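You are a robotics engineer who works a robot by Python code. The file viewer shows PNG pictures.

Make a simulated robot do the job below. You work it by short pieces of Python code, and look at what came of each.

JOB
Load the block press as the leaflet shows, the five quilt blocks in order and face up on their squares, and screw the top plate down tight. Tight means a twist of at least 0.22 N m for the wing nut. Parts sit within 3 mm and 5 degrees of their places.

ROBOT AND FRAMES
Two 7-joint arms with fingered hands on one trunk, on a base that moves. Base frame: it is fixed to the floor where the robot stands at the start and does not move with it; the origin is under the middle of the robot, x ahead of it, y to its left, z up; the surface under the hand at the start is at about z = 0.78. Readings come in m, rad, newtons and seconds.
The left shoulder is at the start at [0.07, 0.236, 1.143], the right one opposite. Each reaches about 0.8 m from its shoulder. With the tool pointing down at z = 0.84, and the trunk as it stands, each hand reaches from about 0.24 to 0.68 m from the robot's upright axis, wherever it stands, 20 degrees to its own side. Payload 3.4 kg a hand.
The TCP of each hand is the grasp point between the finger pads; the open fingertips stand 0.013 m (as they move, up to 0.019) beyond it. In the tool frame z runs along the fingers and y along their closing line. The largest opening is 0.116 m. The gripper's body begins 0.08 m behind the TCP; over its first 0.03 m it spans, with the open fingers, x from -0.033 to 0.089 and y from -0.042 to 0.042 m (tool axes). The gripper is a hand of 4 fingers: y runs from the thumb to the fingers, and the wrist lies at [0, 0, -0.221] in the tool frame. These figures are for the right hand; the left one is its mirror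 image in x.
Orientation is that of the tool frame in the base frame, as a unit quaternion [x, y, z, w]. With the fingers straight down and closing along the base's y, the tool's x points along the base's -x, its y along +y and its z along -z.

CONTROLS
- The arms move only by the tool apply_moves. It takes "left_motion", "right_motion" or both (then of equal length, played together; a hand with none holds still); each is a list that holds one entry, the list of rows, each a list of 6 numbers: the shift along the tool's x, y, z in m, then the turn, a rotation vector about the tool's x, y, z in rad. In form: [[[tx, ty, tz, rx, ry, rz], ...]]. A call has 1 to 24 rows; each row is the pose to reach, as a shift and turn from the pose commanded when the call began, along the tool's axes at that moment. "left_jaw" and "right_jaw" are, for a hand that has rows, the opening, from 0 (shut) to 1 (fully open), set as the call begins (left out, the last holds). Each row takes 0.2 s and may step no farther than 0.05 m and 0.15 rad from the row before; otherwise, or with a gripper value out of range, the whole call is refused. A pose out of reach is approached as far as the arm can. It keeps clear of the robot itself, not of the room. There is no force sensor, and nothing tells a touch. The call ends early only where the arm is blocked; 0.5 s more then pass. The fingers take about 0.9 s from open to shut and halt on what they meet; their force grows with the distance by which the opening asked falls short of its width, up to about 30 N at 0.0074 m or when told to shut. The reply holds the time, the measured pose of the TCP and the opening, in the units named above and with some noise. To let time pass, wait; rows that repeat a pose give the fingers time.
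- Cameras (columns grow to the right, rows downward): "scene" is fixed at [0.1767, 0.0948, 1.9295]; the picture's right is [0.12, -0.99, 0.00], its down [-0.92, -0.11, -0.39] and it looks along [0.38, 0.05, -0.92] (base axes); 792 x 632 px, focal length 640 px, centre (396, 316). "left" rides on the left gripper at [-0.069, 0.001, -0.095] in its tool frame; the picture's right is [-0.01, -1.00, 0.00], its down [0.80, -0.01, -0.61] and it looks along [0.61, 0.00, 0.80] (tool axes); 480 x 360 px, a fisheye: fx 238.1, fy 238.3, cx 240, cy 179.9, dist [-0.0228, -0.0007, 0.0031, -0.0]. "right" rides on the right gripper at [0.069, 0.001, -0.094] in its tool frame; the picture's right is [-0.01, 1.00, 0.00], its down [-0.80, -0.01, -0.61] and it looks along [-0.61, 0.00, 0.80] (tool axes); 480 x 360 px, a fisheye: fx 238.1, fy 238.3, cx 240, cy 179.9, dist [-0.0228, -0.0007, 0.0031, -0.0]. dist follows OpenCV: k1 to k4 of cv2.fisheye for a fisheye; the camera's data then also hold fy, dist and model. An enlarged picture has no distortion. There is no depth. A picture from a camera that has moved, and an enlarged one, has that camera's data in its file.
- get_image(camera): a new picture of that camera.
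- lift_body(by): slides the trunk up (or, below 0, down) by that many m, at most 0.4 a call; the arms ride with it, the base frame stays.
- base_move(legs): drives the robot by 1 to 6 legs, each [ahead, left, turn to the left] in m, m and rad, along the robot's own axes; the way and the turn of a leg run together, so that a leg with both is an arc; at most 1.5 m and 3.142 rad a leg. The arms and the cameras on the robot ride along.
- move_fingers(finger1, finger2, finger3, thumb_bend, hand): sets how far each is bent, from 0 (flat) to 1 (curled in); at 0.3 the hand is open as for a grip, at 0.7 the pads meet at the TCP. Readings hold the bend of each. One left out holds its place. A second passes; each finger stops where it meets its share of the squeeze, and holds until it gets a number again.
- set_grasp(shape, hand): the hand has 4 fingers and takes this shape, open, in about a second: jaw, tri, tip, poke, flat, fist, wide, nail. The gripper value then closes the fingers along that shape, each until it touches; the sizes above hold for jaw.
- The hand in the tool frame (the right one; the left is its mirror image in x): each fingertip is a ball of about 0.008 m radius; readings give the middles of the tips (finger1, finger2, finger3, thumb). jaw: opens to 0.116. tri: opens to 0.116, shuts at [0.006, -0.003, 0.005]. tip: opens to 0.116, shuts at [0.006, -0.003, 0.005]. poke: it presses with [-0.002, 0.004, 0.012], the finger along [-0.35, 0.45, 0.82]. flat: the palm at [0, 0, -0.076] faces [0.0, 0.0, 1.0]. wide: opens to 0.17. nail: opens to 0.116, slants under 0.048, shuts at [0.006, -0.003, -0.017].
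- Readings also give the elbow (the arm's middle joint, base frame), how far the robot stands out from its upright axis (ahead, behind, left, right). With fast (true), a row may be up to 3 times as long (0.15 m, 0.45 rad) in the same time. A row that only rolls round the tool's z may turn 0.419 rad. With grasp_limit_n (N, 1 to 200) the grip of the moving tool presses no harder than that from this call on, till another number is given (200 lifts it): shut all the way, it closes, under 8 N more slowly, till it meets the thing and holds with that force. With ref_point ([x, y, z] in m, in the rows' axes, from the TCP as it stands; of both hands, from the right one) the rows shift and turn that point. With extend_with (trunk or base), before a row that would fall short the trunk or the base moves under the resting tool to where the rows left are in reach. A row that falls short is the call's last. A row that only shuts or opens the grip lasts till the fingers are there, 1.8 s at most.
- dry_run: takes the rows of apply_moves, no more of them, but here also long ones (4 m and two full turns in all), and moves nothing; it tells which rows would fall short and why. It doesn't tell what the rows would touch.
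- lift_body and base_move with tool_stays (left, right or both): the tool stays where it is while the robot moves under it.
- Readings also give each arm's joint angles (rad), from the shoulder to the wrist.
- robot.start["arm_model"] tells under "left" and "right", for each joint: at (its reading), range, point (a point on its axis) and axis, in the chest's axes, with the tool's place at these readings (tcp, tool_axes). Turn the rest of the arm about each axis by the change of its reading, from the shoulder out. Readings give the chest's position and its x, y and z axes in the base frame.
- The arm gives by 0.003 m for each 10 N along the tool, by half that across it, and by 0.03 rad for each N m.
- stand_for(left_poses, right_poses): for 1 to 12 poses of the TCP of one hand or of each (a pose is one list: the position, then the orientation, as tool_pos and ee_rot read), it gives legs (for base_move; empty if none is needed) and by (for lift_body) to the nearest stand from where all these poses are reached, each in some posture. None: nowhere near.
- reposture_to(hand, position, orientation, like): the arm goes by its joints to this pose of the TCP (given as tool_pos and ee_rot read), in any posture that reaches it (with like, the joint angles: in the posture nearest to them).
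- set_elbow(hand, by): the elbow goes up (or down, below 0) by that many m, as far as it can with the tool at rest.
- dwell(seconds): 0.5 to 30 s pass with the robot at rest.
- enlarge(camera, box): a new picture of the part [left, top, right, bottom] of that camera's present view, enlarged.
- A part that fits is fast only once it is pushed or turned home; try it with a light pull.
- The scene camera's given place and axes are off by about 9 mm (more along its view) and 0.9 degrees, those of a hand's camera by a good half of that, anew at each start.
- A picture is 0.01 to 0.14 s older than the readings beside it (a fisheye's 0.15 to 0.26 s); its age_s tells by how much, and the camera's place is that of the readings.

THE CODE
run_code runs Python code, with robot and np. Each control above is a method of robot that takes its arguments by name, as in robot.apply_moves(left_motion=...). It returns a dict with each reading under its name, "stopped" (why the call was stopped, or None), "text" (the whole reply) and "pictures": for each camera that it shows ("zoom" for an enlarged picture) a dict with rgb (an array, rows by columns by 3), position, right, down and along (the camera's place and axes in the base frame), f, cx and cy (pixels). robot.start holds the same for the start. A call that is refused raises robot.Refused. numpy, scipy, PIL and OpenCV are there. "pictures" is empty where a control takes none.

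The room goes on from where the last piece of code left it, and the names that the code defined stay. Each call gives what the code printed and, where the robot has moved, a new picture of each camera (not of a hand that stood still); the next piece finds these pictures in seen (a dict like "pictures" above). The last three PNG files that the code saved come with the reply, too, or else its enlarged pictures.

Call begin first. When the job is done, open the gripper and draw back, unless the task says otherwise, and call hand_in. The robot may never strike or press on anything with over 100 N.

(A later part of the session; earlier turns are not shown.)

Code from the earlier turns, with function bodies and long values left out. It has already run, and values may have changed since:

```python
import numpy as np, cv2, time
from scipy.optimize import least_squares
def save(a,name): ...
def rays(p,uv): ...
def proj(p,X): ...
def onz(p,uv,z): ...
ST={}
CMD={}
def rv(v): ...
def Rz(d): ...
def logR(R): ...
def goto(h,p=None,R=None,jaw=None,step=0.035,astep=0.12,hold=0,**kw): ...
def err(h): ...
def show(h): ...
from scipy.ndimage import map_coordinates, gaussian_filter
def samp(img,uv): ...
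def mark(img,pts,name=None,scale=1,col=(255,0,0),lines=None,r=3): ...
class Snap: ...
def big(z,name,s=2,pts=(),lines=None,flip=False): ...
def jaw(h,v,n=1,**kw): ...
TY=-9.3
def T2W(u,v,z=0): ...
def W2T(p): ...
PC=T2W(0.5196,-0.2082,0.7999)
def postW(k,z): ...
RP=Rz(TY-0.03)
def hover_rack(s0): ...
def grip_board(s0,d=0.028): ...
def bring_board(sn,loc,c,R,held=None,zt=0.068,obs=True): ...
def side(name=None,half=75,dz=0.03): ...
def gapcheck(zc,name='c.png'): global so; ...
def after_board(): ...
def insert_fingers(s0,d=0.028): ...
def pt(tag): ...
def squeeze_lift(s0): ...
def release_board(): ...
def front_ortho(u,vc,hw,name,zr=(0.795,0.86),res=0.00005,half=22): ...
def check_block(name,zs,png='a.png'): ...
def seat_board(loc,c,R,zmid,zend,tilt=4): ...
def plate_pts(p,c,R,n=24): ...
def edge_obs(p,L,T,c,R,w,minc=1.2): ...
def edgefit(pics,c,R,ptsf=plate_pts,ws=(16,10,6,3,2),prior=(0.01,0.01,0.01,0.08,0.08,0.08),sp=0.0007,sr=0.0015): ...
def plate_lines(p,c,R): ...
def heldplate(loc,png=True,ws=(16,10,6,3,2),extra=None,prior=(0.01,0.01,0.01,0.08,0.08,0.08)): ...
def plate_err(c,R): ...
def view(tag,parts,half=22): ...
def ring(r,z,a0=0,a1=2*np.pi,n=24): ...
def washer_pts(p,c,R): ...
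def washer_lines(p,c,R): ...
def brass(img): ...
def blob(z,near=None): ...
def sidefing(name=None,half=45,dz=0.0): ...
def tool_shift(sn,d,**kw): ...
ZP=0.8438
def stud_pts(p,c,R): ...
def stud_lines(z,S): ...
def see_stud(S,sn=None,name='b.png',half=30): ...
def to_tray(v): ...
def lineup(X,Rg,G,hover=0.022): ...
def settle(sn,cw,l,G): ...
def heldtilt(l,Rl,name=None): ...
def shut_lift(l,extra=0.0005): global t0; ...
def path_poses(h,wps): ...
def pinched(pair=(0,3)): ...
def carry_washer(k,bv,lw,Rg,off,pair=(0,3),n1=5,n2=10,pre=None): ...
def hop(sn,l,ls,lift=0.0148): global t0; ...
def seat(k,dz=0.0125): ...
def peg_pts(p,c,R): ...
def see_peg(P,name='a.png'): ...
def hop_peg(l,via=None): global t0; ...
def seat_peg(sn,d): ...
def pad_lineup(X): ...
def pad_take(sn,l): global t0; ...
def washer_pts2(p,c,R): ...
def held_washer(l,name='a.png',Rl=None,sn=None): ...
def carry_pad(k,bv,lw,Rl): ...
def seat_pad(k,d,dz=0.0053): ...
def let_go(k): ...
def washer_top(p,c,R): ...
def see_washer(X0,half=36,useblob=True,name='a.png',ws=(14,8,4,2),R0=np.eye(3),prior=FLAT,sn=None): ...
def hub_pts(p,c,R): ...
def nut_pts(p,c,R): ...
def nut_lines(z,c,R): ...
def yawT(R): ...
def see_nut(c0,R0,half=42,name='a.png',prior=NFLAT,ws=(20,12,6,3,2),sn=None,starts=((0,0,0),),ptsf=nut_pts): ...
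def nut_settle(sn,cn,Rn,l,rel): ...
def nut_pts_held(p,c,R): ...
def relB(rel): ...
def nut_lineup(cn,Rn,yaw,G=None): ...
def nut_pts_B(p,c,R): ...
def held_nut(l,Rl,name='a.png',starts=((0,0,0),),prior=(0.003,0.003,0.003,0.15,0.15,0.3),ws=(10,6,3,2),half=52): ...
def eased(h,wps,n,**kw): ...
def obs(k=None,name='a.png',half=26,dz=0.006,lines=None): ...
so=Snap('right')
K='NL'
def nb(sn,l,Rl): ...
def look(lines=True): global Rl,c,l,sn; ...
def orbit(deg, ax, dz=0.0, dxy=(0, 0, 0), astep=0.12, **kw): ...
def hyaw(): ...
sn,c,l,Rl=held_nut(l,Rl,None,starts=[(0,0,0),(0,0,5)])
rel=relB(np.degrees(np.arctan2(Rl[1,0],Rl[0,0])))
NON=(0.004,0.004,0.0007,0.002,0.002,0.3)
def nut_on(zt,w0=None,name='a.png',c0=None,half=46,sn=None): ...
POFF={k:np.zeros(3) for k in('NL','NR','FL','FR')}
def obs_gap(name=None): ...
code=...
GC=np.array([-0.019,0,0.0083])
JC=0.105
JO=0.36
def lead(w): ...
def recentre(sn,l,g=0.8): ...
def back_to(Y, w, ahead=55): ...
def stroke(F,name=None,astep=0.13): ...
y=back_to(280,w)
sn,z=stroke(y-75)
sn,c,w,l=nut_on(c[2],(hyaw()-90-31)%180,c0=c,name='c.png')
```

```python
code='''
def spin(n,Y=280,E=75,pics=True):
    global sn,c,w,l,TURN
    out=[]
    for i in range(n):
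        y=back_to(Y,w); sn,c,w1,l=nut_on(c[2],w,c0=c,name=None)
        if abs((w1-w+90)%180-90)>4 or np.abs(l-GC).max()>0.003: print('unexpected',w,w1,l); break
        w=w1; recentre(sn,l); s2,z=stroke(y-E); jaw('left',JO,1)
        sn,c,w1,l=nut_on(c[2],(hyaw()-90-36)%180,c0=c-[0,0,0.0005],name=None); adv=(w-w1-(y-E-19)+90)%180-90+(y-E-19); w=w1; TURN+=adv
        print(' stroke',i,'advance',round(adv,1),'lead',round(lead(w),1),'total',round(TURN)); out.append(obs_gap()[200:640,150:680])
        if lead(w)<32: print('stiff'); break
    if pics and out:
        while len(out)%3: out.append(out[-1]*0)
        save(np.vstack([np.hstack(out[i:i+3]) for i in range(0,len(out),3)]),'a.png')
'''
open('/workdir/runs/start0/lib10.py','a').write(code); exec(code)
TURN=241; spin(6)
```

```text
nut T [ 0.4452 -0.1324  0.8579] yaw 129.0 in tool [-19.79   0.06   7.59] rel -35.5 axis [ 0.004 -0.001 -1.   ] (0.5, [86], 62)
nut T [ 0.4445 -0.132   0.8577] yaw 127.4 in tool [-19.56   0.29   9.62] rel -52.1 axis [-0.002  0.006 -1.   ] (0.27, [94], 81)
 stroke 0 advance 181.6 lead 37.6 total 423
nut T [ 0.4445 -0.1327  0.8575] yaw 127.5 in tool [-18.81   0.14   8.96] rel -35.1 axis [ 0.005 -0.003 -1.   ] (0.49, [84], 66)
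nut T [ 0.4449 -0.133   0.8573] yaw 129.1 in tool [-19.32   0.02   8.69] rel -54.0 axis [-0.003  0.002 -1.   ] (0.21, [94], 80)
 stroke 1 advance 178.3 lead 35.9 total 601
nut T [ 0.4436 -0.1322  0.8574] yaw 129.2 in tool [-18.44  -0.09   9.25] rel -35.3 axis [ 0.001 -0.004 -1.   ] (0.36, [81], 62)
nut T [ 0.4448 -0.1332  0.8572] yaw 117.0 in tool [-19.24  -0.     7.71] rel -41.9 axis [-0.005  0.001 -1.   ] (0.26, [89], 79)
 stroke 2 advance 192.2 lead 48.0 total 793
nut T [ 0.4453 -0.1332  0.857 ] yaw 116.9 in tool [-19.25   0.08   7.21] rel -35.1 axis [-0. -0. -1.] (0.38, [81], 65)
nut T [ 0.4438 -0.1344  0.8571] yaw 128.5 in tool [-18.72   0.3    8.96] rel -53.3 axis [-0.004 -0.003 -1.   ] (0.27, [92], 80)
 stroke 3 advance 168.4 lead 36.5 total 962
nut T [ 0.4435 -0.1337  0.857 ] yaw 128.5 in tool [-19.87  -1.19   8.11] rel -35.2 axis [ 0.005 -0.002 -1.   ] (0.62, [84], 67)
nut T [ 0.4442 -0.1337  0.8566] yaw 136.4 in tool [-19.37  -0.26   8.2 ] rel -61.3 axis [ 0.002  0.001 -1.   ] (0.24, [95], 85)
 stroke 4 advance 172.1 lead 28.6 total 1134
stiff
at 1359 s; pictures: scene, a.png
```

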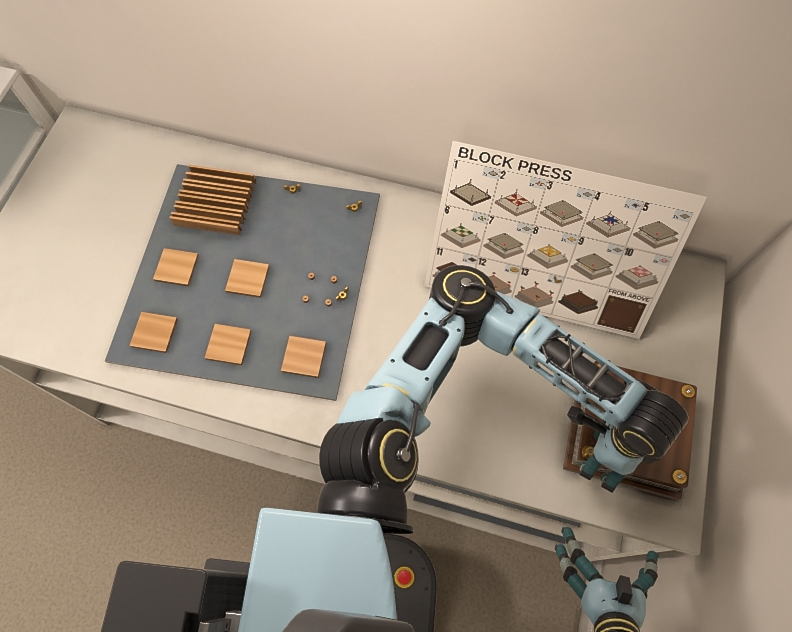

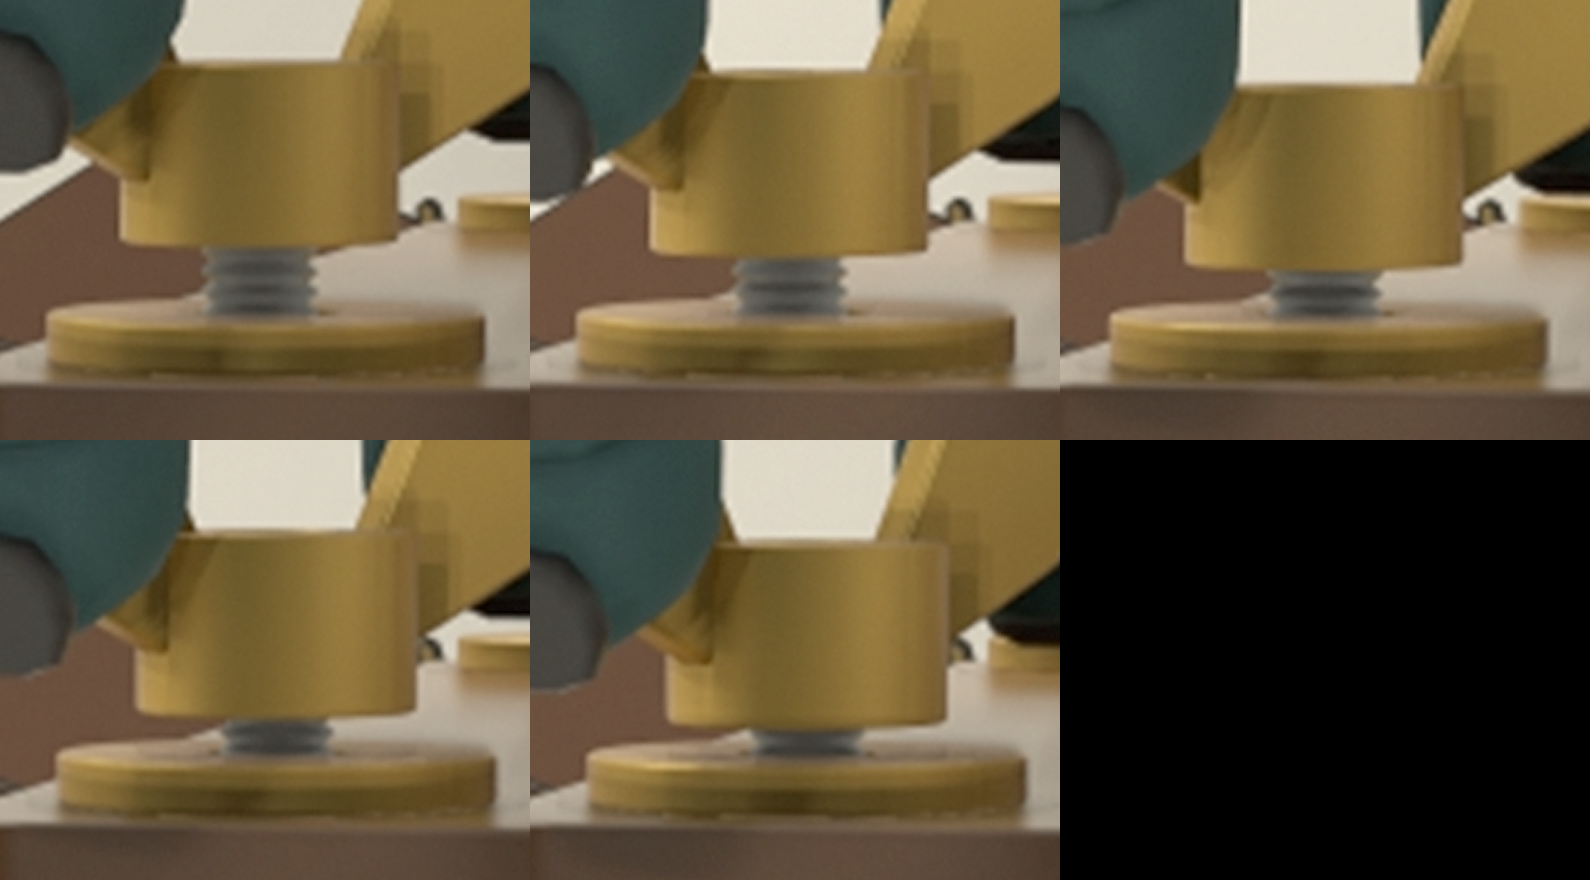

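```python
GC=np.array([-0.019,0,0.0093]); JC=0.13
def recentre(sn,l,g=(0.7,0.7,0.5)):
    d=sn.Rt@((l-GC)*g)
    if np.abs(d).max()>0.0003: goto('left',CMD['left'][0]+d,step=0.003)
code=open('/workdir/runs/start0/lib10.py').read(); code=code[code.index('def spin'):].replace('lead(w)<32','lead(w)<27').replace('-90-36)','-90-33)').replace('y-E-19','y-E-22'); exec(code)
goto('left',CMD['left'][0]+[0,0,0.001]); spin(2)
```

```text
nut T [ 0.444  -0.1335  0.8564] yaw 136.4 in tool [-18.65   0.14  10.3 ] rel -35.1 axis [-0.001  0.    -1.   ] (0.21, [90], 82)
nut T [ 0.444  -0.1345  0.8559] yaw 133.7 in tool [-18.9   -0.09   9.07] rel -58.5 axis [-0.003  0.004 -1.   ] (0.25, [96], 86)
 stroke 0 advance 2.8 lead 31.3 total 1136
nut T [ 0.4435 -0.1325  0.8559] yaw 133.9 in tool [-18.49   0.21   9.58] rel -35.2 axis [ 0.001 -0.    -1.   ] (0.36, [84], 72)
nut T [ 0.4432 -0.1336  0.8559] yaw 124.1 in tool [-18.49  -0.41   9.78] rel -49.1 axis [-0.002  0.006 -1.   ] (0.25, [92], 84)
 stroke 1 advance 189.8 lead 40.9 total 1326
at 1383 s; pictures: scene, a.png
```

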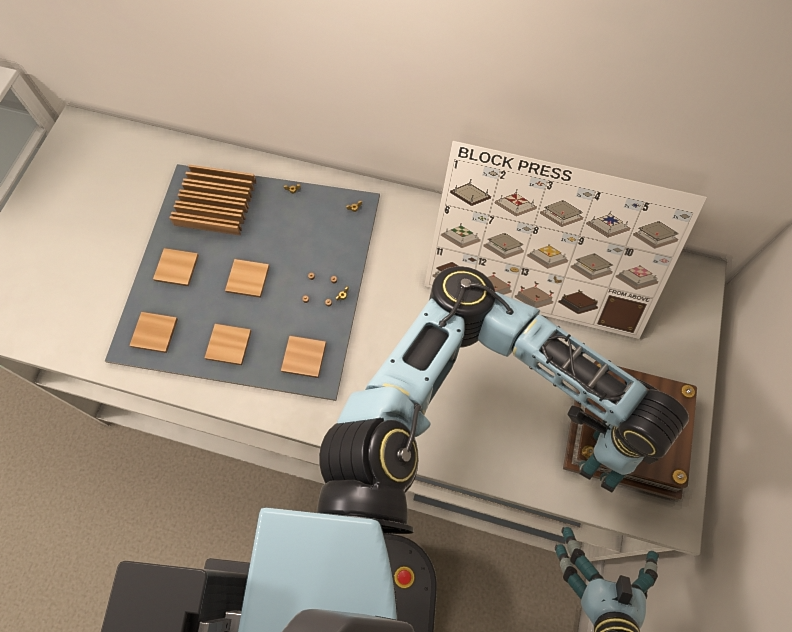

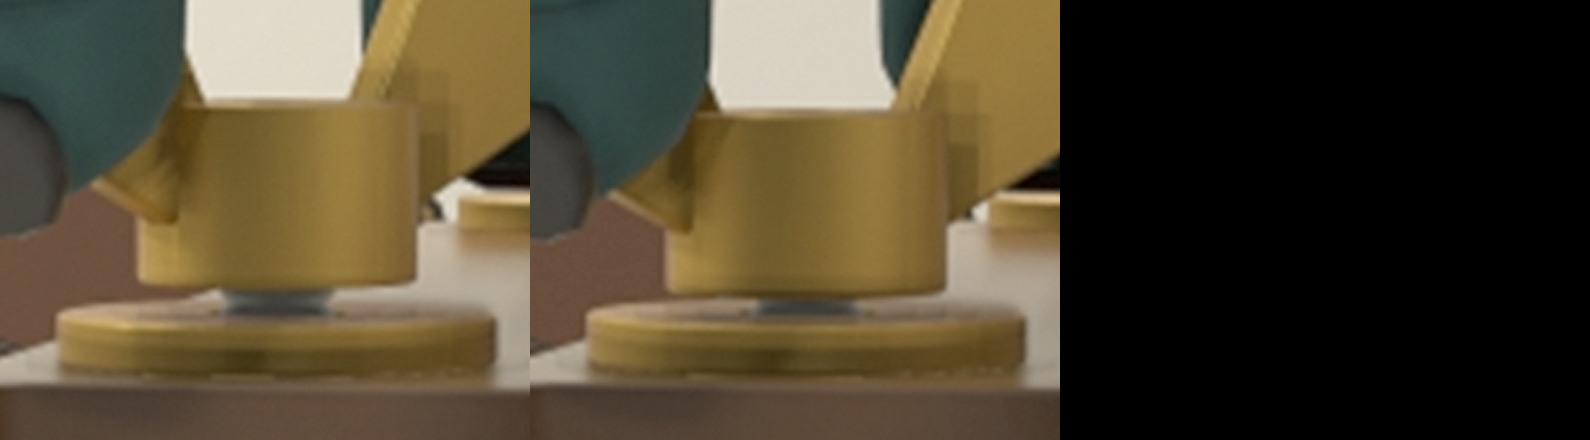

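```python
spin(1,Y=290,pics=False)
code='''
def nut_pts_C(p,c,R):
    P,T=nut_pts(p,c,R); X=(P@R.T+c-SNC.pt)@SNC.Rt; cam=(p['position']-SNC.pt)@SNC.Rt; keep=np.ones(len(P),bool)
    for t in(SNC.tips[0],SNC.tips[3]):
        for q in(t,t+[0,np.sign(t[1])*0.006,-0.008],t+[0,np.sign(t[1])*0.012,-0.016]):
            d=X-cam; L=np.linalg.norm(d,axis=1); d=d/L[:,None]; s=np.minimum(d@(q-cam),L); keep&=np.linalg.norm(cam+d*s[:,None]-q,axis=1)>0.0088
    return P[keep],T[keep]
def caged(name=None):
    global SNC
    SNC=sn=Snap('left'); w0=hyaw()-90-28
    _,c1,R1,l1,rel=see_nut(sn.pt+sn.Rt@GC,Rz(TY+w0),half=50,name=name,prior=(0.003,0.003,0.0007,0.002,0.002,0.3),ws=(14,8,4,2),starts=[(0,0,a) for a in(0,-6,6,12)],sn=sn,ptsf=nut_pts_C)
    ld=(90+rel)%180
    print('   hand',round(hyaw(),1),'wings',round(yawT(R1)%180,1),'lead',round(ld,1),'yaw err',err('left')[1][2].round(2),'q7',ST['left_joint angles'][6],'tips',(sn.tips[[0,3],1]*1000).round(1))
    return sn,c1,yawT(R1)%180,l1,ld
'''
open('/workdir/runs/start0/lib10.py','a').write(code); exec(code)
y=back_to(290,w); sn,c,w,l=nut_on(c[2],w,c0=c,name=None); recentre(sn,l); jaw('left',JC,1); out=[]
orbit(25,GC)
for i in range(5):
    orbit(30,GC,dz=-0.00008,astep=0.1); sn,c1,w1,l1,ld=caged('b.png'); out.append(obs_gap()[200:640,150:680])
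    if ld<27: break
while len(out)%3: out.append(out[-1]*0)
save(np.vstack([np.hstack(out[i:i+3]) for i in range(0,len(out),3)]),'a.png')
```

```text
nut T [ 0.4443 -0.1337  0.8554] yaw 124.0 in tool [-19.31   0.18   9.97] rel -34.9 axis [ 0.006 -0.005 -1.   ] (0.36, [83], 67)
nut T [ 0.4435 -0.1339  0.8551] yaw 130.8 in tool [-19.01   0.15   9.24] rel -55.7 axis [ 0.     0.003 -1.   ] (0.32, [96], 85)
 stroke 0 advance 173.2 lead 34.2 total 1499
nut T [ 0.4435 -0.1336  0.8546] yaw 130.7 in tool [-19.15  -0.04   9.07] rel -34.8 axis [ 0.005 -0.004 -1.   ] (0.36, [87], 69)
nut T [ 0.4437 -0.1325  0.8552] yaw 97.2 in tool [-18.94   0.18   8.93] rel -56.4 axis [ 0.006 -0.004 -1.   ] (0.39, [74], 66)
   hand 220.8 wings 97.2 lead 33.6 yaw err 0.11 q7 1.131 tips [ 15.3 -15.1]
nut T [ 0.4437 -0.1342  0.8551] yaw 67.3 in tool [-19.05  -0.23   9.04] rel -56.5 axis [ 0.001 -0.004 -1.   ] (0.43, [83], 72)
   hand 190.8 wings 67.3 lead 33.5 yaw err 0.14 q7 0.583 tips [ 15.5 -16.4]
nut T [ 0.4438 -0.1333  0.8555] yaw 37.0 in tool [-19.13   0.34   9.11] rel -55.9 axis [-0.003 -0.003 -1.   ] (0.37, [74], 65)
   hand 160.8 wings 37.0 lead 34.1 yaw err 0.41 q7 0.061 tips [ 15.5 -14.8]
nut T [ 0.4443 -0.1337  0.8545] yaw 7.7 in tool [-18.66   0.32   9.16] rel -56.8 axis [-0.002 -0.001 -1.   ] (0.39, [77], 65)
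   hand 130.8 wings 7.7 lead 33.2 yaw err 0.23 q7 -0.456 tips [ 16.1 -16.3]
nut T [ 0.4436 -0.134   0.8547] yaw -21.9 in tool [-18.87   0.22   9.21] rel -57.3 axis [-0.002  0.003 -1.   ] (0.3, [69], 59)
   hand 100.8 wings 158.1 lead 32.7 yaw err -0.0 q7 -0.958 tips [ 15.  -15.7]
at 1419 s; pictures: scene, left, b.png, a.png
```

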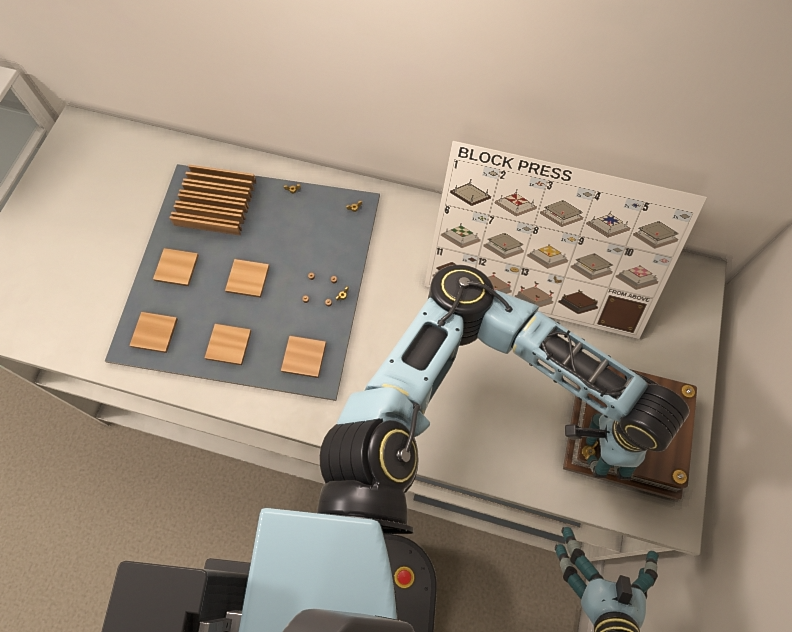

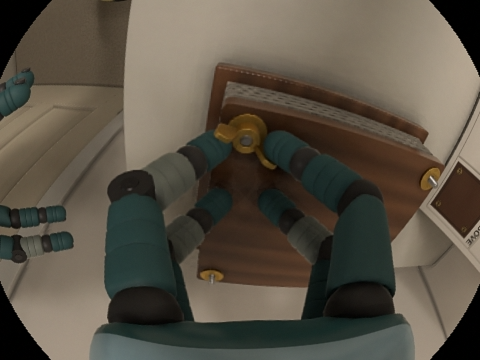

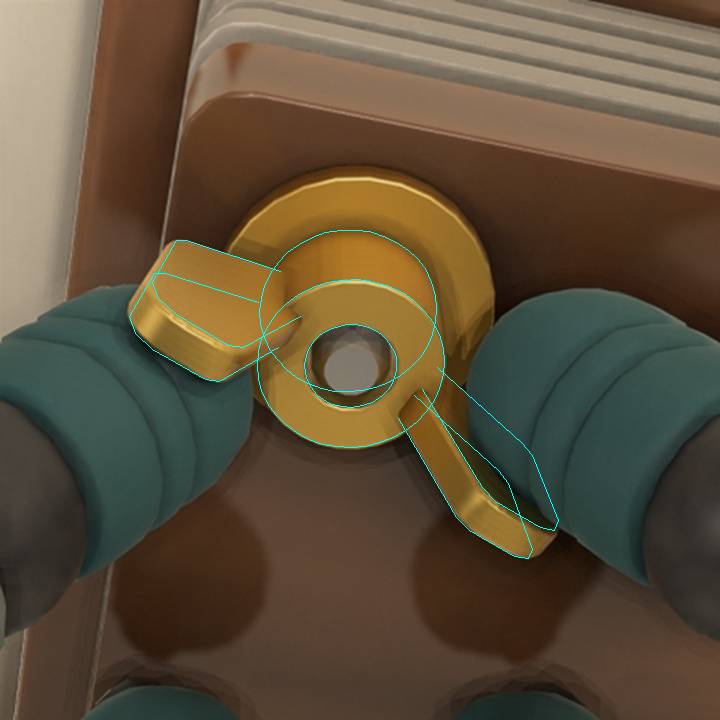

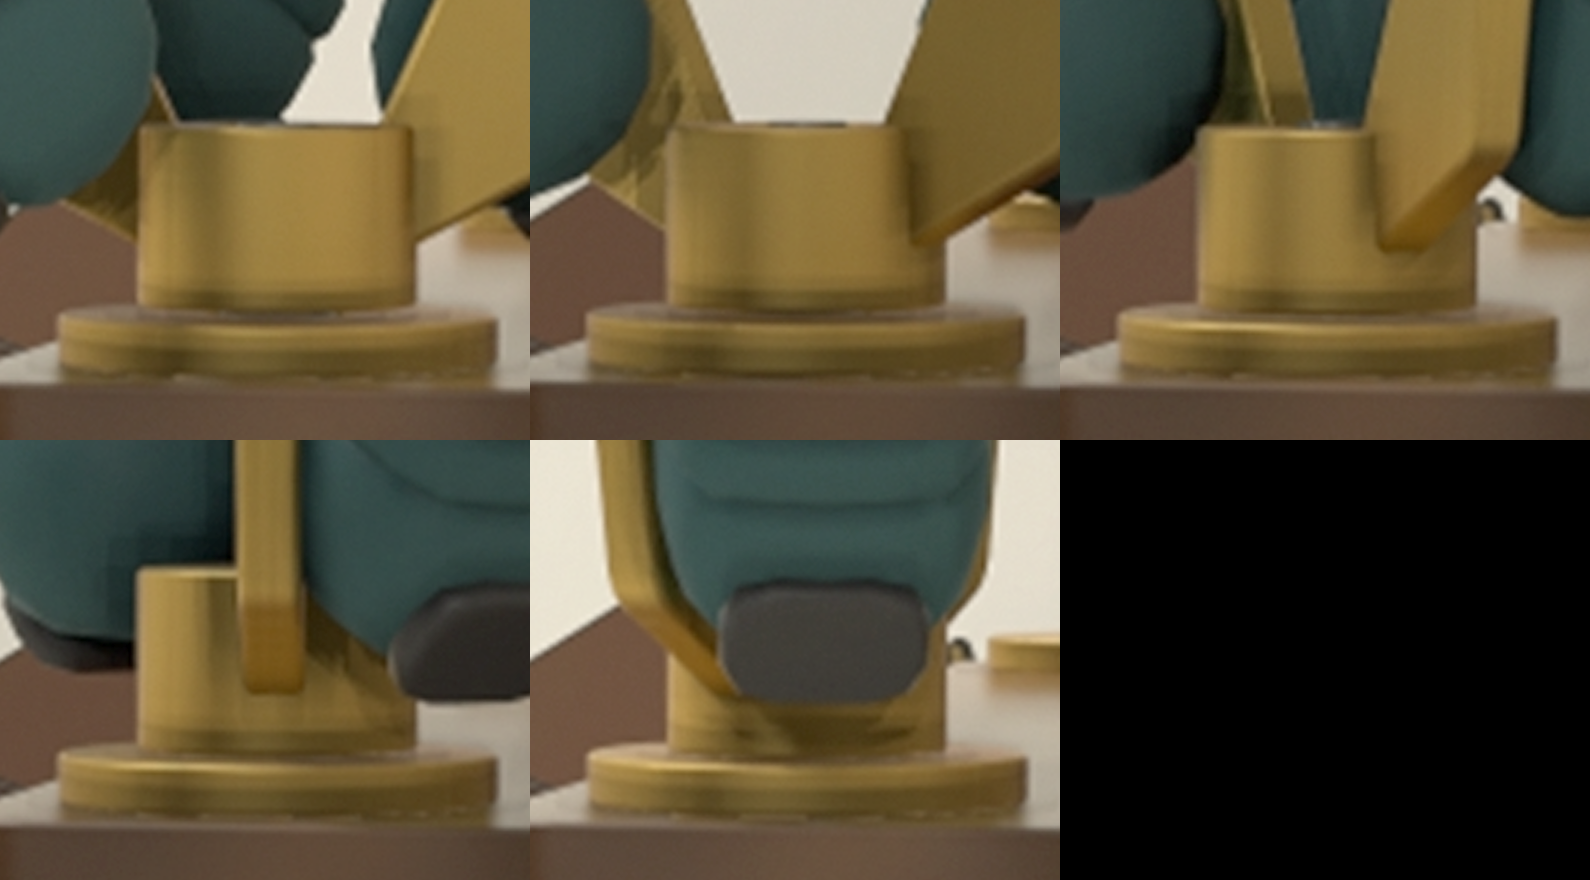

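```python
code='''
def plate_top_pts(p,c,R):
    P,T=plate_pts(p,c,R,n=40); k=(np.abs(P[:,2])<1e-6)&(np.abs(P[:,:2]).max(1)>0.088); P,T=P[k],T[k]
    X=(P@R.T+c-SNC.pt)@SNC.Rt; cam=(p['position']-SNC.pt)@SNC.Rt; keep=np.ones(len(P),bool); d=X-cam; L=np.linalg.norm(d,axis=1); d=d/L[:,None]
    for t in SNC.tips:
        s_=np.sign(t[1]); chain=[t,t+[0,s_*0.015,-0.02],[t[0],s_*0.052,-0.036],[t[0],s_*0.035,-0.08]]
        for a,b in zip(chain,chain[1:]):
            for f in np.linspace(0,1,6):
                q=np.array(a)+(np.array(b)-a)*f; s=np.minimum(d@(q-cam),L); keep&=np.linalg.norm(cam+d*s[:,None]-q,axis=1)>0.012
    keep&=proj(SNC.F,P@R.T+c)[:,1]<312
    return P[keep],T[keep]
PL=[PC+T2W(0,-0.0005,0.0438),RP.copy()]
def true_yaw(sn,name=None):
    global SNC
    SNC=sn; zs=[sn.zoom(b) for b in([10,20,250,260],[230,20,470,260],[120,110,360,350])]
    (c_,R_),hp,info=edgefit([(z,None) for z in zs],PL[0],PL[1],plate_top_pts,ws=(5,3,2),prior=(0.002,0.002,0.001,0.006,0.006,0.02))
    Rh=PL[1]@R_.T@sn.Rt; lag=np.degrees(logR(Rh@CMD['left'][1].T))
    if name: save(np.hstack([mark(z['rgb'],proj(z,plate_top_pts(z,c_,R_)[0]@R_.T+c_),r=1) for z in zs]),name)
    return lag,info
'''
open('/workdir/runs/start0/lib10.py','a').write(code); exec(code)
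LOG=[]
def tstep(d,png=False):
    if d: orbit(d,GC,dz=-d/360*0.001,astep=0.05)
    sn,c1,w1,l1,ld=caged('b.png' if png else None); lag,info=true_yaw(sn,'a.png' if png else None)
    print('      lag',lag.round(2),info[:3]); LOG.append((K,hyaw(),w1,ld,lag[2],err('left')[1][2])); return ld
ld=tstep(0,True)
for i in range(6):
    ld=tstep(12,True)
    if ld<29.5: break
obs_gap('c.png');
```

```text
nut T [ 0.4437 -0.134   0.8546] yaw -21.9 in tool [-18.88   0.23   9.21] rel -57.2 axis [-0.002  0.003 -1.   ] (0.34, [72], 60)
   hand 100.8 wings 158.1 lead 32.8 yaw err -0.0 q7 -0.958 tips [ 14.3 -16.2]
      lag [ 0.08  0.21 -0.09] (0.15, [61, 96, 64], 216)
nut T [ 0.4447 -0.1339  0.8546] yaw -34.2 in tool [-18.63   0.19   9.5 ] rel -56.9 axis [-0.    -0.001 -1.   ] (0.49, [83], 66)
   hand 88.8 wings 145.8 lead 33.1 yaw err 0.15 q7 -1.152 tips [ 16.1 -15.9]
      lag [-0.03 -0.08 -0.04] (0.13, [57, 101, 64], 209)
nut T [ 0.4429 -0.1343  0.8539] yaw -45.4 in tool [-18.76   0.01   9.5 ] rel -57.6 axis [-0.004  0.005 -1.   ] (0.48, [80], 60)
   hand 76.8 wings 134.6 lead 32.4 yaw err 0.27 q7 -1.349 tips [ 16.1 -16. ]
      lag [0.23 0.13 0.03] (0.11, [60, 122, 51], 230)
nut T [ 0.4434 -0.1349  0.8542] yaw -58.7 in tool [-18.65   0.04   9.55] rel -56.4 axis [-0.004  0.002 -1.   ] (0.55, [78], 57)
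   hand 64.8 wings 121.3 lead 33.6 yaw err 0.07 q7 -1.546 tips [ 16.1 -14.7]
      lag [ 0.3  -0.12 -0.01] (0.07, [44, 114, 32], 188)
nut T [ 0.4434 -0.1342  0.854 ] yaw -70.6 in tool [-18.21   0.03   9.7 ] rel -56.4 axis [-0.     0.003 -1.   ] (0.59, [81], 57)
   hand 52.8 wings 109.4 lead 33.6 yaw err 0.22 q7 -1.742 tips [ 16.1 -15.1]
      lag [0.16 0.   0.02] (0.07, [25, 100, 12], 136)
nut T [ 0.4435 -0.1336  0.8544] yaw -82.0 in tool [-18.54  -0.39   9.5 ] rel -57.3 axis [ 0.004  0.003 -1.   ] (0.53, [77], 57)
   hand 40.8 wings 98.0 lead 32.7 yaw err -0.03 q7 -1.943 tips [ 16.1 -15.9]
      lag [ 0.17  0.08 -0.05] (0.16, [29, 101, 12], 116)
nut T [ 0.4434 -0.1338  0.8541] yaw -93.0 in tool [-18.51  -0.05   9.58] rel -57.9 axis [ 0.     0.004 -1.   ] (0.62, [78], 58)
   hand 28.8 wings 87.0 lead 32.1 yaw err 0.35 q7 -2.136 tips [ 16.1 -15.9]
      lag [0.27 0.06 0.13] (0.04, [31, 67, 11], 109)
at 1431 s; pictures: scene, left, b.png, a.png, c.png
```

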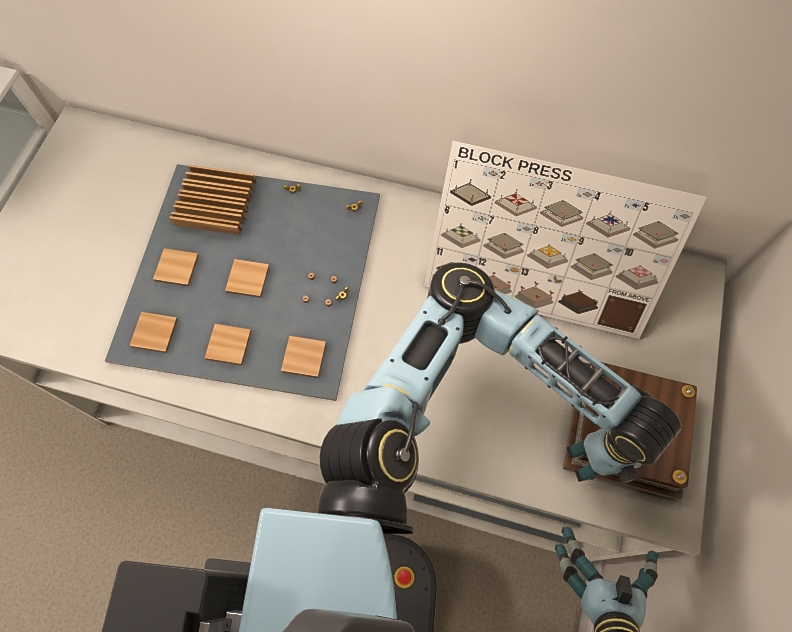

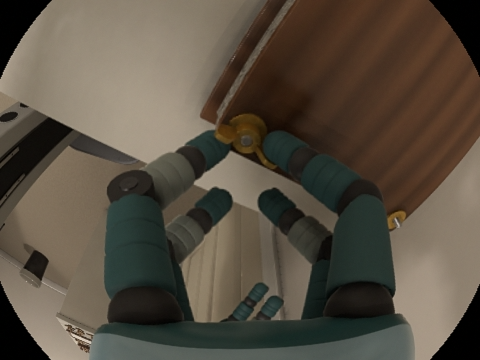

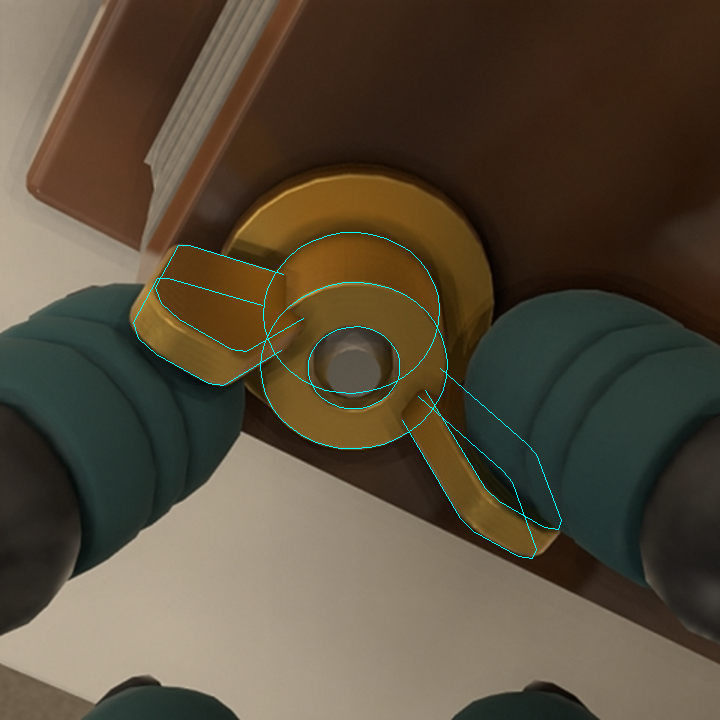

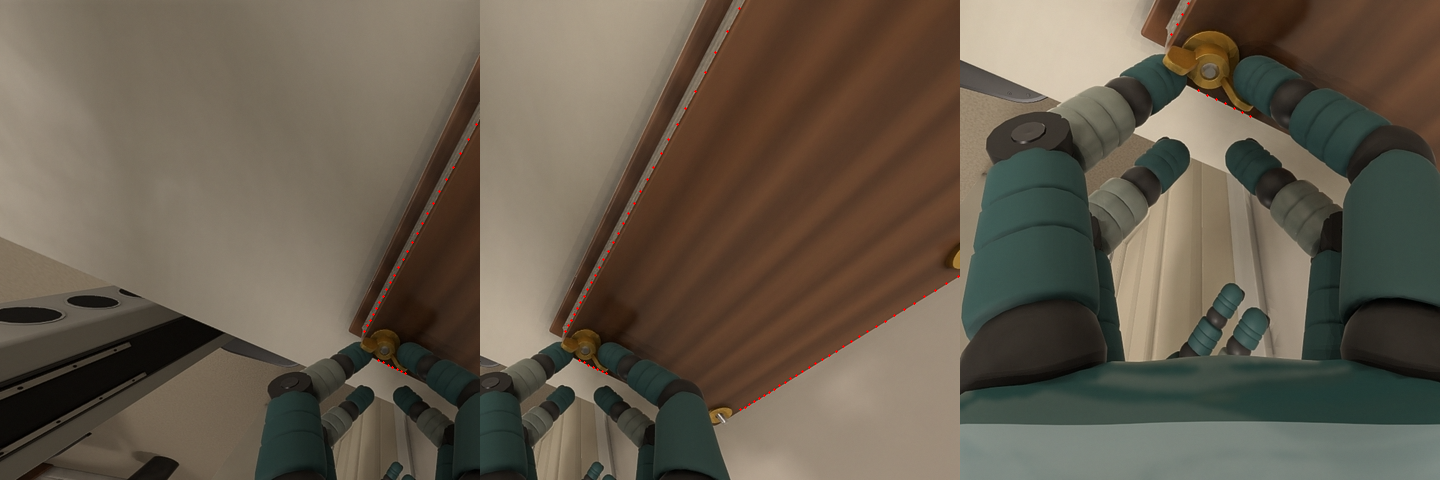

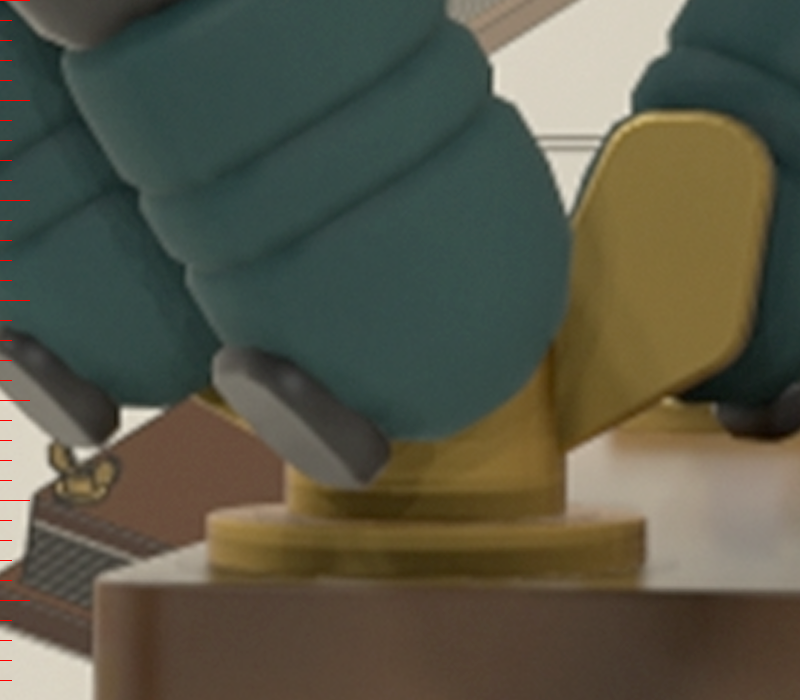

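```python
def regrip(Y):
    global sn,c,w,l
    jaw('left',JO,1); sn,c,w,l=nut_on(c[2],(hyaw()-90-30)%180,c0=c,name=None); print('wings after opening',round(w,1))
    y=back_to(Y,w); sn,c,w,l=nut_on(c[2],w,c0=c,name=None); recentre(sn,l); jaw('left',JC,1); orbit(12,GC,astep=0.07)
regrip(290)
ld=tstep(6)
for i in range(10):
    ld=tstep(8,True)
    if ld<29: break
obs_gap('c.png');
```

```text
nut T [ 0.4436 -0.1336  0.8546] yaw 87.0 in tool [-18.86  -0.08   9.22] rel -58.0 axis [-0.     0.004 -1.   ] (0.32, [90], 72)
wings after opening 87.0
nut T [ 0.4435 -0.1332  0.8544] yaw 87.0 in tool [-19.11  -0.32   9.11] rel -34.9 axis [ 0.005 -0.002 -1.   ] (0.32, [85], 65)
nut T [ 0.4439 -0.133   0.8539] yaw 87.0 in tool [-19.22   0.11   9.07] rel -53.1 axis [ 0.001 -0.004 -1.   ] (0.43, [85], 67)
   hand 214.0 wings 87.0 lead 36.9 yaw err -0.07 q7 1.002 tips [ 15.8 -16.3]
      lag [ 0.08  0.1  -0.26] (0.07, [103, 27, 12], 140)
nut T [ 0.4437 -0.1334  0.8543] yaw 84.8 in tool [-18.87   0.21   9.24] rel -58.7 axis [-0.003  0.    -1.   ] (0.44, [76], 62)
   hand 206.0 wings 84.8 lead 31.3 yaw err 0.24 q7 0.862 tips [ 15.5 -16.2]
      lag [-0.16  0.18  0.08] (0.09, [109, 39, 26], 169)
nut T [ 0.4438 -0.1333  0.8537] yaw 75.8 in tool [-18.76   0.32   9.27] rel -57.7 axis [ 0.001 -0.001 -1.   ] (0.45, [72], 60)
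   hand 198.0 wings 75.8 lead 32.3 yaw err 0.05 q7 0.719 tips [ 15.5 -14.9]
      lag [-0.14  0.09  0.05] (0.1, [118, 55, 43], 205)
nut T [ 0.4443 -0.1336  0.8538] yaw 68.7 in tool [-18.75   0.21   9.27] rel -58.5 axis [-0.002 -0.004 -1.   ] (0.58, [72], 60)
   hand 190.0 wings 68.7 lead 31.5 yaw err 0.25 q7 0.574 tips [ 15.5 -15. ]
      lag [-0.13  0.32  0.14] (0.12, [118, 59, 48], 220)
nut T [ 0.444  -0.1338  0.8544] yaw 60.8 in tool [-18.6   -0.14   9.27] rel -58.5 axis [-0.003 -0.001 -1.   ] (0.44, [77], 60)
   hand 182.0 wings 60.8 lead 31.5 yaw err 0.22 q7 0.431 tips [ 15.5 -16.4]
      lag [0.02 0.21 0.18] (0.23, [109, 58, 53], 200)
nut T [ 0.4446 -0.1327  0.8551] yaw 53.4 in tool [-18.97   0.23   9.26] rel -59.2 axis [-0.001 -0.004 -1.   ] (0.48, [72], 54)
   hand 174.0 wings 53.4 lead 30.8 yaw err 0.16 q7 0.29 tips [ 15.5 -15.6]
      lag [0.06 0.09 0.16] (0.15, [96, 55, 66], 207)
nut T [ 0.4434 -0.1334  0.854 ] yaw 45.2 in tool [-18.79   0.55   9.05] rel -59.1 axis [-0.002 -0.004 -1.   ] (0.41, [69], 56)
   hand 166.0 wings 45.2 lead 30.9 yaw err 0.15 q7 0.148 tips [ 15.5 -14.8]
      lag [-0.09  0.11 -0.  ] (0.13, [95, 63, 67], 219)
nut T [ 0.4443 -0.133   0.854 ] yaw 38.6 in tool [-19.13   0.43   8.94] rel -60.3 axis [-0.002 -0.    -1.   ] (0.33, [67], 60)
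   hand 158.0 wings 38.6 lead 29.7 yaw err 0.26 q7 0.009 tips [ 15.5 -15.4]
      lag [-0.19  0.18  0.19] (0.17, [84, 59, 65], 192)
nut T [ 0.4436 -0.1333  0.8557] yaw 30.1 in tool [-18.95   0.33   9.05] rel -59.7 axis [-0.006 -0.001 -1.   ] (0.26, [68], 64)
   hand 150.0 wings 30.1 lead 30.3 yaw err 0.43 q7 -0.127 tips [ 15.3 -16.7]
      lag [0.32 0.27 0.34] (0.1, [47, 40, 49], 123)
nut T [ 0.4434 -0.1334  0.8557] yaw 23.3 in tool [-19.07   0.3    8.83] rel -61.1 axis [-0.002 -0.001 -1.   ] (0.27, [74], 63)
   hand 142.0 wings 23.3 lead 28.9 yaw err 0.3 q7 -0.265 tips [ 15.8 -16. ]
      lag [0.36 0.14 0.44] (0.09, [39, 38, 51], 118)
at 1458 s; pictures: scene, left, b.png, a.png, c.png
```

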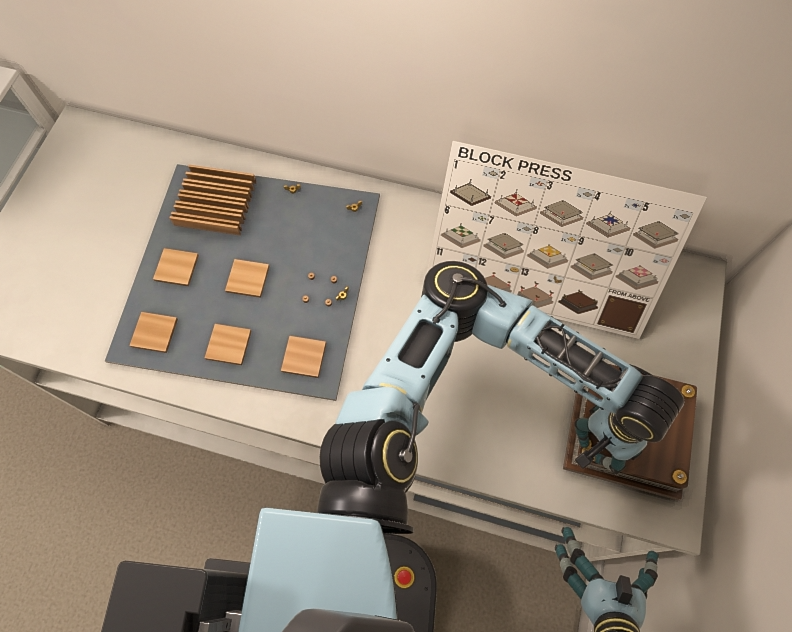

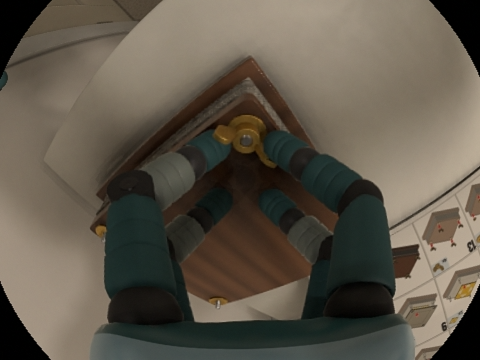

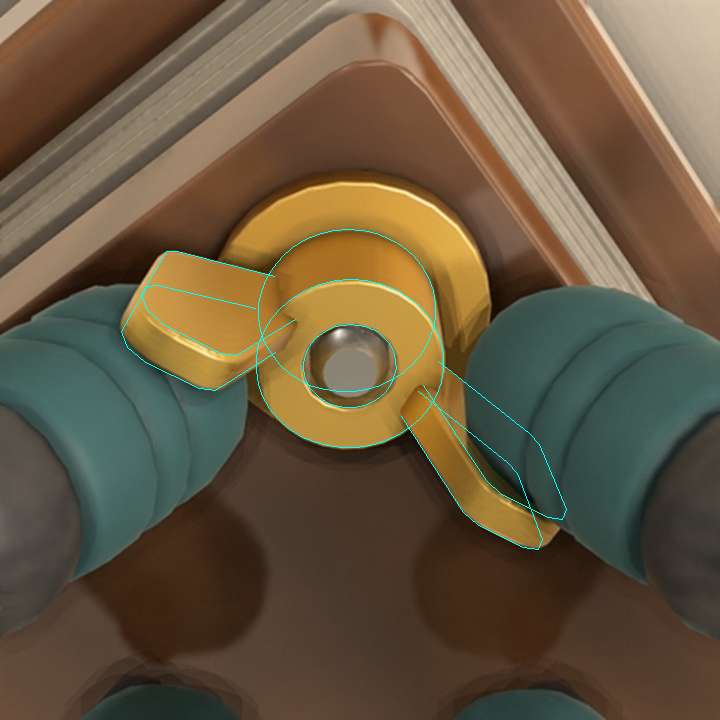

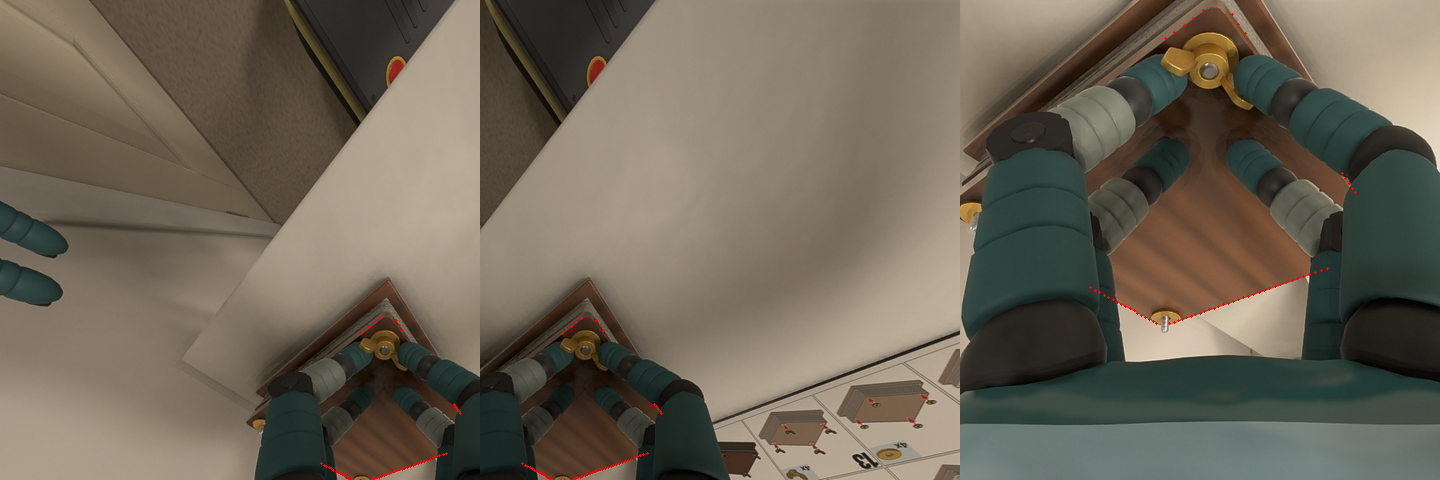

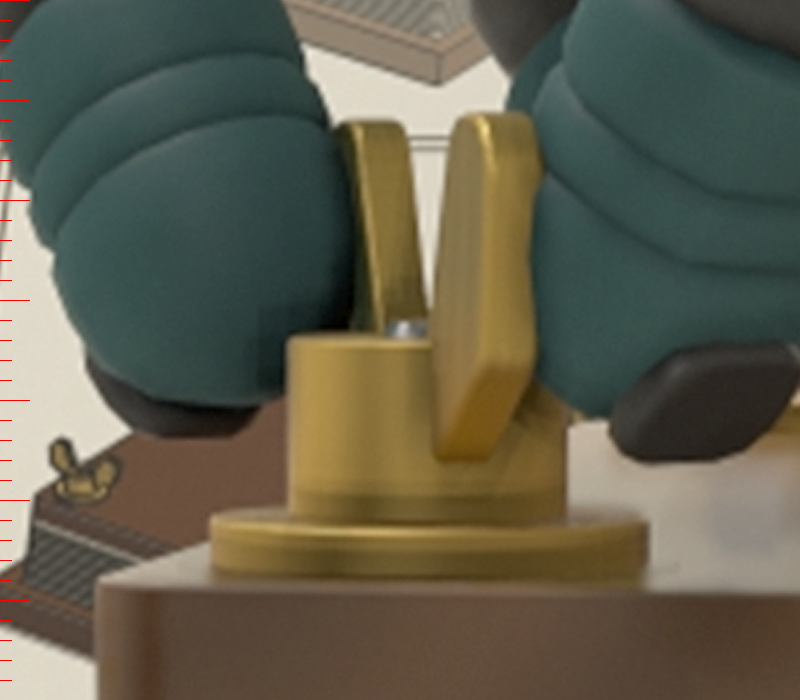

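```python
code='''
def unoccluded(sn,X,tipsets):
    Xl=(X-sn.pt)@sn.Rt; cam=(sn.F['position']-sn.pt)@sn.Rt; keep=np.ones(len(X),bool); d=Xl-cam; L=np.linalg.norm(d,axis=1); d=d/L[:,None]
    for tp in tipsets:
      for t in tp:
        s_=np.sign(t[1]); chain=[t,t+[0,s_*0.015,-0.02],[t[0],s_*0.055,-0.036],[t[0],s_*0.035,-0.08]]
        for a,b in zip(chain,chain[1:]):
            for f in np.linspace(0,1,6):
                q=np.array(a)+(np.array(b)-a)*f; s=np.minimum(d@(q-cam),L); keep&=np.linalg.norm(cam+d*s[:,None]-q,axis=1)>0.0115
    uv=proj(sn.F,X); return keep&(uv[:,1]<312)&(np.hypot(uv[:,0]-240,uv[:,1]-180)<240)
GBOX=[[10,0,250,240],[230,0,470,240],[30,110,270,350],[210,110,450,350]]
def gshot():
    sn=Snap('left'); sn.zs=[sn.zoom(b) for b in GBOX]; return sn
def spring(s1,s2,name=None):
    # turn and shift of the hand between two shots, from all strong still edges on the plate and the table
    data=[]
    for z1,z2 in zip(s1.zs,s2.zs):
        g1=cv2.GaussianBlur(z1['rgb'].astype(np.float32).mean(2),(0,0),1.2); gx=cv2.Sobel(g1,cv2.CV_32F,1,0)/8; gy=cv2.Sobel(g1,cv2.CV_32F,0,1)/8
        E=cv2.Canny(np.clip(g1,0,255).astype(np.uint8),25,50); E[:8]=E[-8:]=0; E[:,:8]=E[:,-8:]=0; yy,xx=np.nonzero(E); i=np.arange(0,len(xx),max(1,len(xx)//1500)); xx,yy=xx[i],yy[i]
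        uv=np.c_[xx,yy]+.5; n=np.c_[gx[yy,xx],gy[yy,xx]]; n/=np.linalg.norm(n,axis=1,keepdims=True)
        d=rays(z1,uv); ok=d[:,2]<-0.15; uv,n=uv[ok],n[ok]
        Xp=onz(z1,uv,ZP); Xb=onz(z1,uv,0.80); Xt=onz(z1,uv,0.78); lp=np.abs((Xp-PC)@RP)[:,:2].max(1); lb=np.abs((Xb-PC)@RP)[:,:2].max(1); Tt=Xt@Rz(TY)
        onp=lp<0.0915; ont=(lb>0.112)&(Tt[:,0]>0.333)&(Tt[:,0]<0.72)&(Tt[:,1]>-0.36)&(Tt[:,1]<0.6)&~(lp<0.10)
        X=np.where(onp[:,None],Xp,Xt); far=np.min([np.linalg.norm((Xp-postW(k,ZP))[:,:2],axis=1) for k in POFF],0)>0.026
        ok=((onp&(lp>0.087)&far)|ont)&unoccluded(s1,X,[s1.tips,s2.tips]); uv,n,X,onp=uv[ok],n[ok],X[ok],onp[ok]
        if len(uv)<3: continue
        s=np.arange(-7,7.01,0.25); t=np.c_[-n[:,1],n[:,0]]; pos=[]
        for z in(z1,z2):
            g=z['rgb'].astype(float).mean(2); pr=np.mean([samp(g,uv[:,None]+t[:,None]*k+s[None,:,None]*n[:,None]) for k in(-2,0,2)],0); pos.append(gaussian_filter(pr,(0,4),order=(0,1)))
        w_=np.exp(-0.5*(s/1.5)**2); sh=np.arange(-18,19); cc=np.array([(np.roll(pos[1],-k,1)*pos[0]*w_).sum(1)/np.sqrt((np.roll(pos[1],-k,1)**2*w_).sum(1)*(pos[0]**2*w_).sum(1)+1e-12) for k in sh]).T
        j=np.clip(cc.argmax(1),1,len(sh)-2); r=np.arange(len(j)); den=cc[r,j-1]-2*cc[r,j]+cc[r,j+1]; o=(sh[j]+0.5*(cc[r,j-1]-cc[r,j+1])/np.minimum(den,-1e-9))*0.25; g=(cc[r,j]>0.97)&(np.abs(o)<4.4)
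        data.append((z1,uv[g],n[g],X[g],o[g],onp[g]))
    A=s1.pt+s1.Rt@GC
    def f(x,sel=None):
        D=rv(x[3:]); return np.concatenate([((proj(z,(X-A-x[:3])@D+A)-uv)*n).sum(1)-o for z,uv,n,X,o,onp in data]+[x/[0.002,0.002,0.002,0.01,0.01,0.05]])
    r=least_squares(f,np.zeros(6),x_scale=0.001,loss='cauchy',f_scale=0.3)
    if name: save(np.hstack([mark(z['rgb'],uv,r=1) for z,uv,*_ in data]),name)
    t=-np.degrees(r.x[5]); print('   spring %.3f deg = %.2f N m; shift mm'%(t,np.radians(t)/0.03),(W2T(r.x[:3])*1000).round(2),'tilt',np.degrees(r.x[3:5]).round(2),'pts',sum(len(d[1]) for d in data),'plate',sum(d[5].sum() for d in data),'res',np.median(np.abs(r.fun)).round(2))
    return np.radians(t)/0.03
def gauge(name='a.png',reclose=False):
    s1=gshot(); jaw('left',0.30,1); s2=gshot(); T_=spring(s1,s2,name); return T_,s1,s2
'''
open('/workdir/runs/start0/lib10.py','a').write(code); exec(code)
for i in range(5):
    ld=tstep(8,False)
    if ld<25: break
T_,s1,s2=gauge(); sn,c,w,l=nut_on(c[2],(hyaw()-90-27)%180,c0=c,name=None); print(w); obs_gap('c.png');
```

```text
nut T [ 0.4437 -0.1333  0.8544] yaw 14.6 in tool [-18.71   0.23   8.96] rel -60.3 axis [-0.006 -0.    -1.   ] (0.26, [74], 64)
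   hand 134.0 wings 14.6 lead 29.7 yaw err 0.41 q7 -0.403 tips [ 15.8 -15.3]
      lag [0.26 0.19 0.12] (0.08, [36, 36, 51], 117)
nut T [ 0.4437 -0.1338  0.8549] yaw 8.3 in tool [-18.92   0.12   8.92] rel -62.0 axis [-0.006  0.002 -1.   ] (0.28, [75], 65)
   hand 126.0 wings 8.3 lead 28.0 yaw err 0.4 q7 -0.538 tips [ 16.2 -15.6]
      lag [0.19 0.25 0.14] (0.08, [39, 37, 53], 116)
nut T [ 0.4433 -0.1329  0.8544] yaw 0.4 in tool [-18.99   0.55   8.91] rel -62.1 axis [-0.002  0.001 -1.   ] (0.24, [70], 61)
   hand 118.0 wings 0.4 lead 27.9 yaw err 0.39 q7 -0.67 tips [ 16.  -15.7]
      lag [0.01 0.17 0.11] (0.08, [42, 41, 45], 113)
nut T [ 0.4437 -0.133   0.855 ] yaw -7.5 in tool [-19.01   0.3    9.12] rel -62.0 axis [-0.003  0.003 -1.   ] (0.27, [74], 64)
   hand 110.0 wings 172.5 lead 28.0 yaw err 0.53 q7 -0.803 tips [ 16.4 -15.4]
      lag [0.13 0.29 0.34] (0.09, [57, 81, 63], 197)
nut T [ 0.4445 -0.1337  0.8545] yaw -15.4 in tool [-18.72   0.19   9.22] rel -62.2 axis [ 0.002  0.002 -1.   ] (0.31, [70], 59)
   hand 102.0 wings 164.6 lead 27.8 yaw err 0.33 q7 -0.932 tips [ 16.4 -15.1]
      lag [-0.16  0.13  0.24] (0.16, [62, 94, 66], 208)
   spring 0.172 deg = 0.10 N m; shift mm [-0.51  0.45 -0.29] tilt [-0.07 -0.04] pts 427 plate 127 res 0.06
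nut T [ 0.4436 -0.1334  0.8548] yaw 165.4 in tool [-18.05  -0.03   9.1 ] rel -63.3 axis [ 0.002  0.003 -1.   ] (0.27, [90], 75)
165.36602696643186
at 1468 s; pictures: scene, left, a.png, c.png
```

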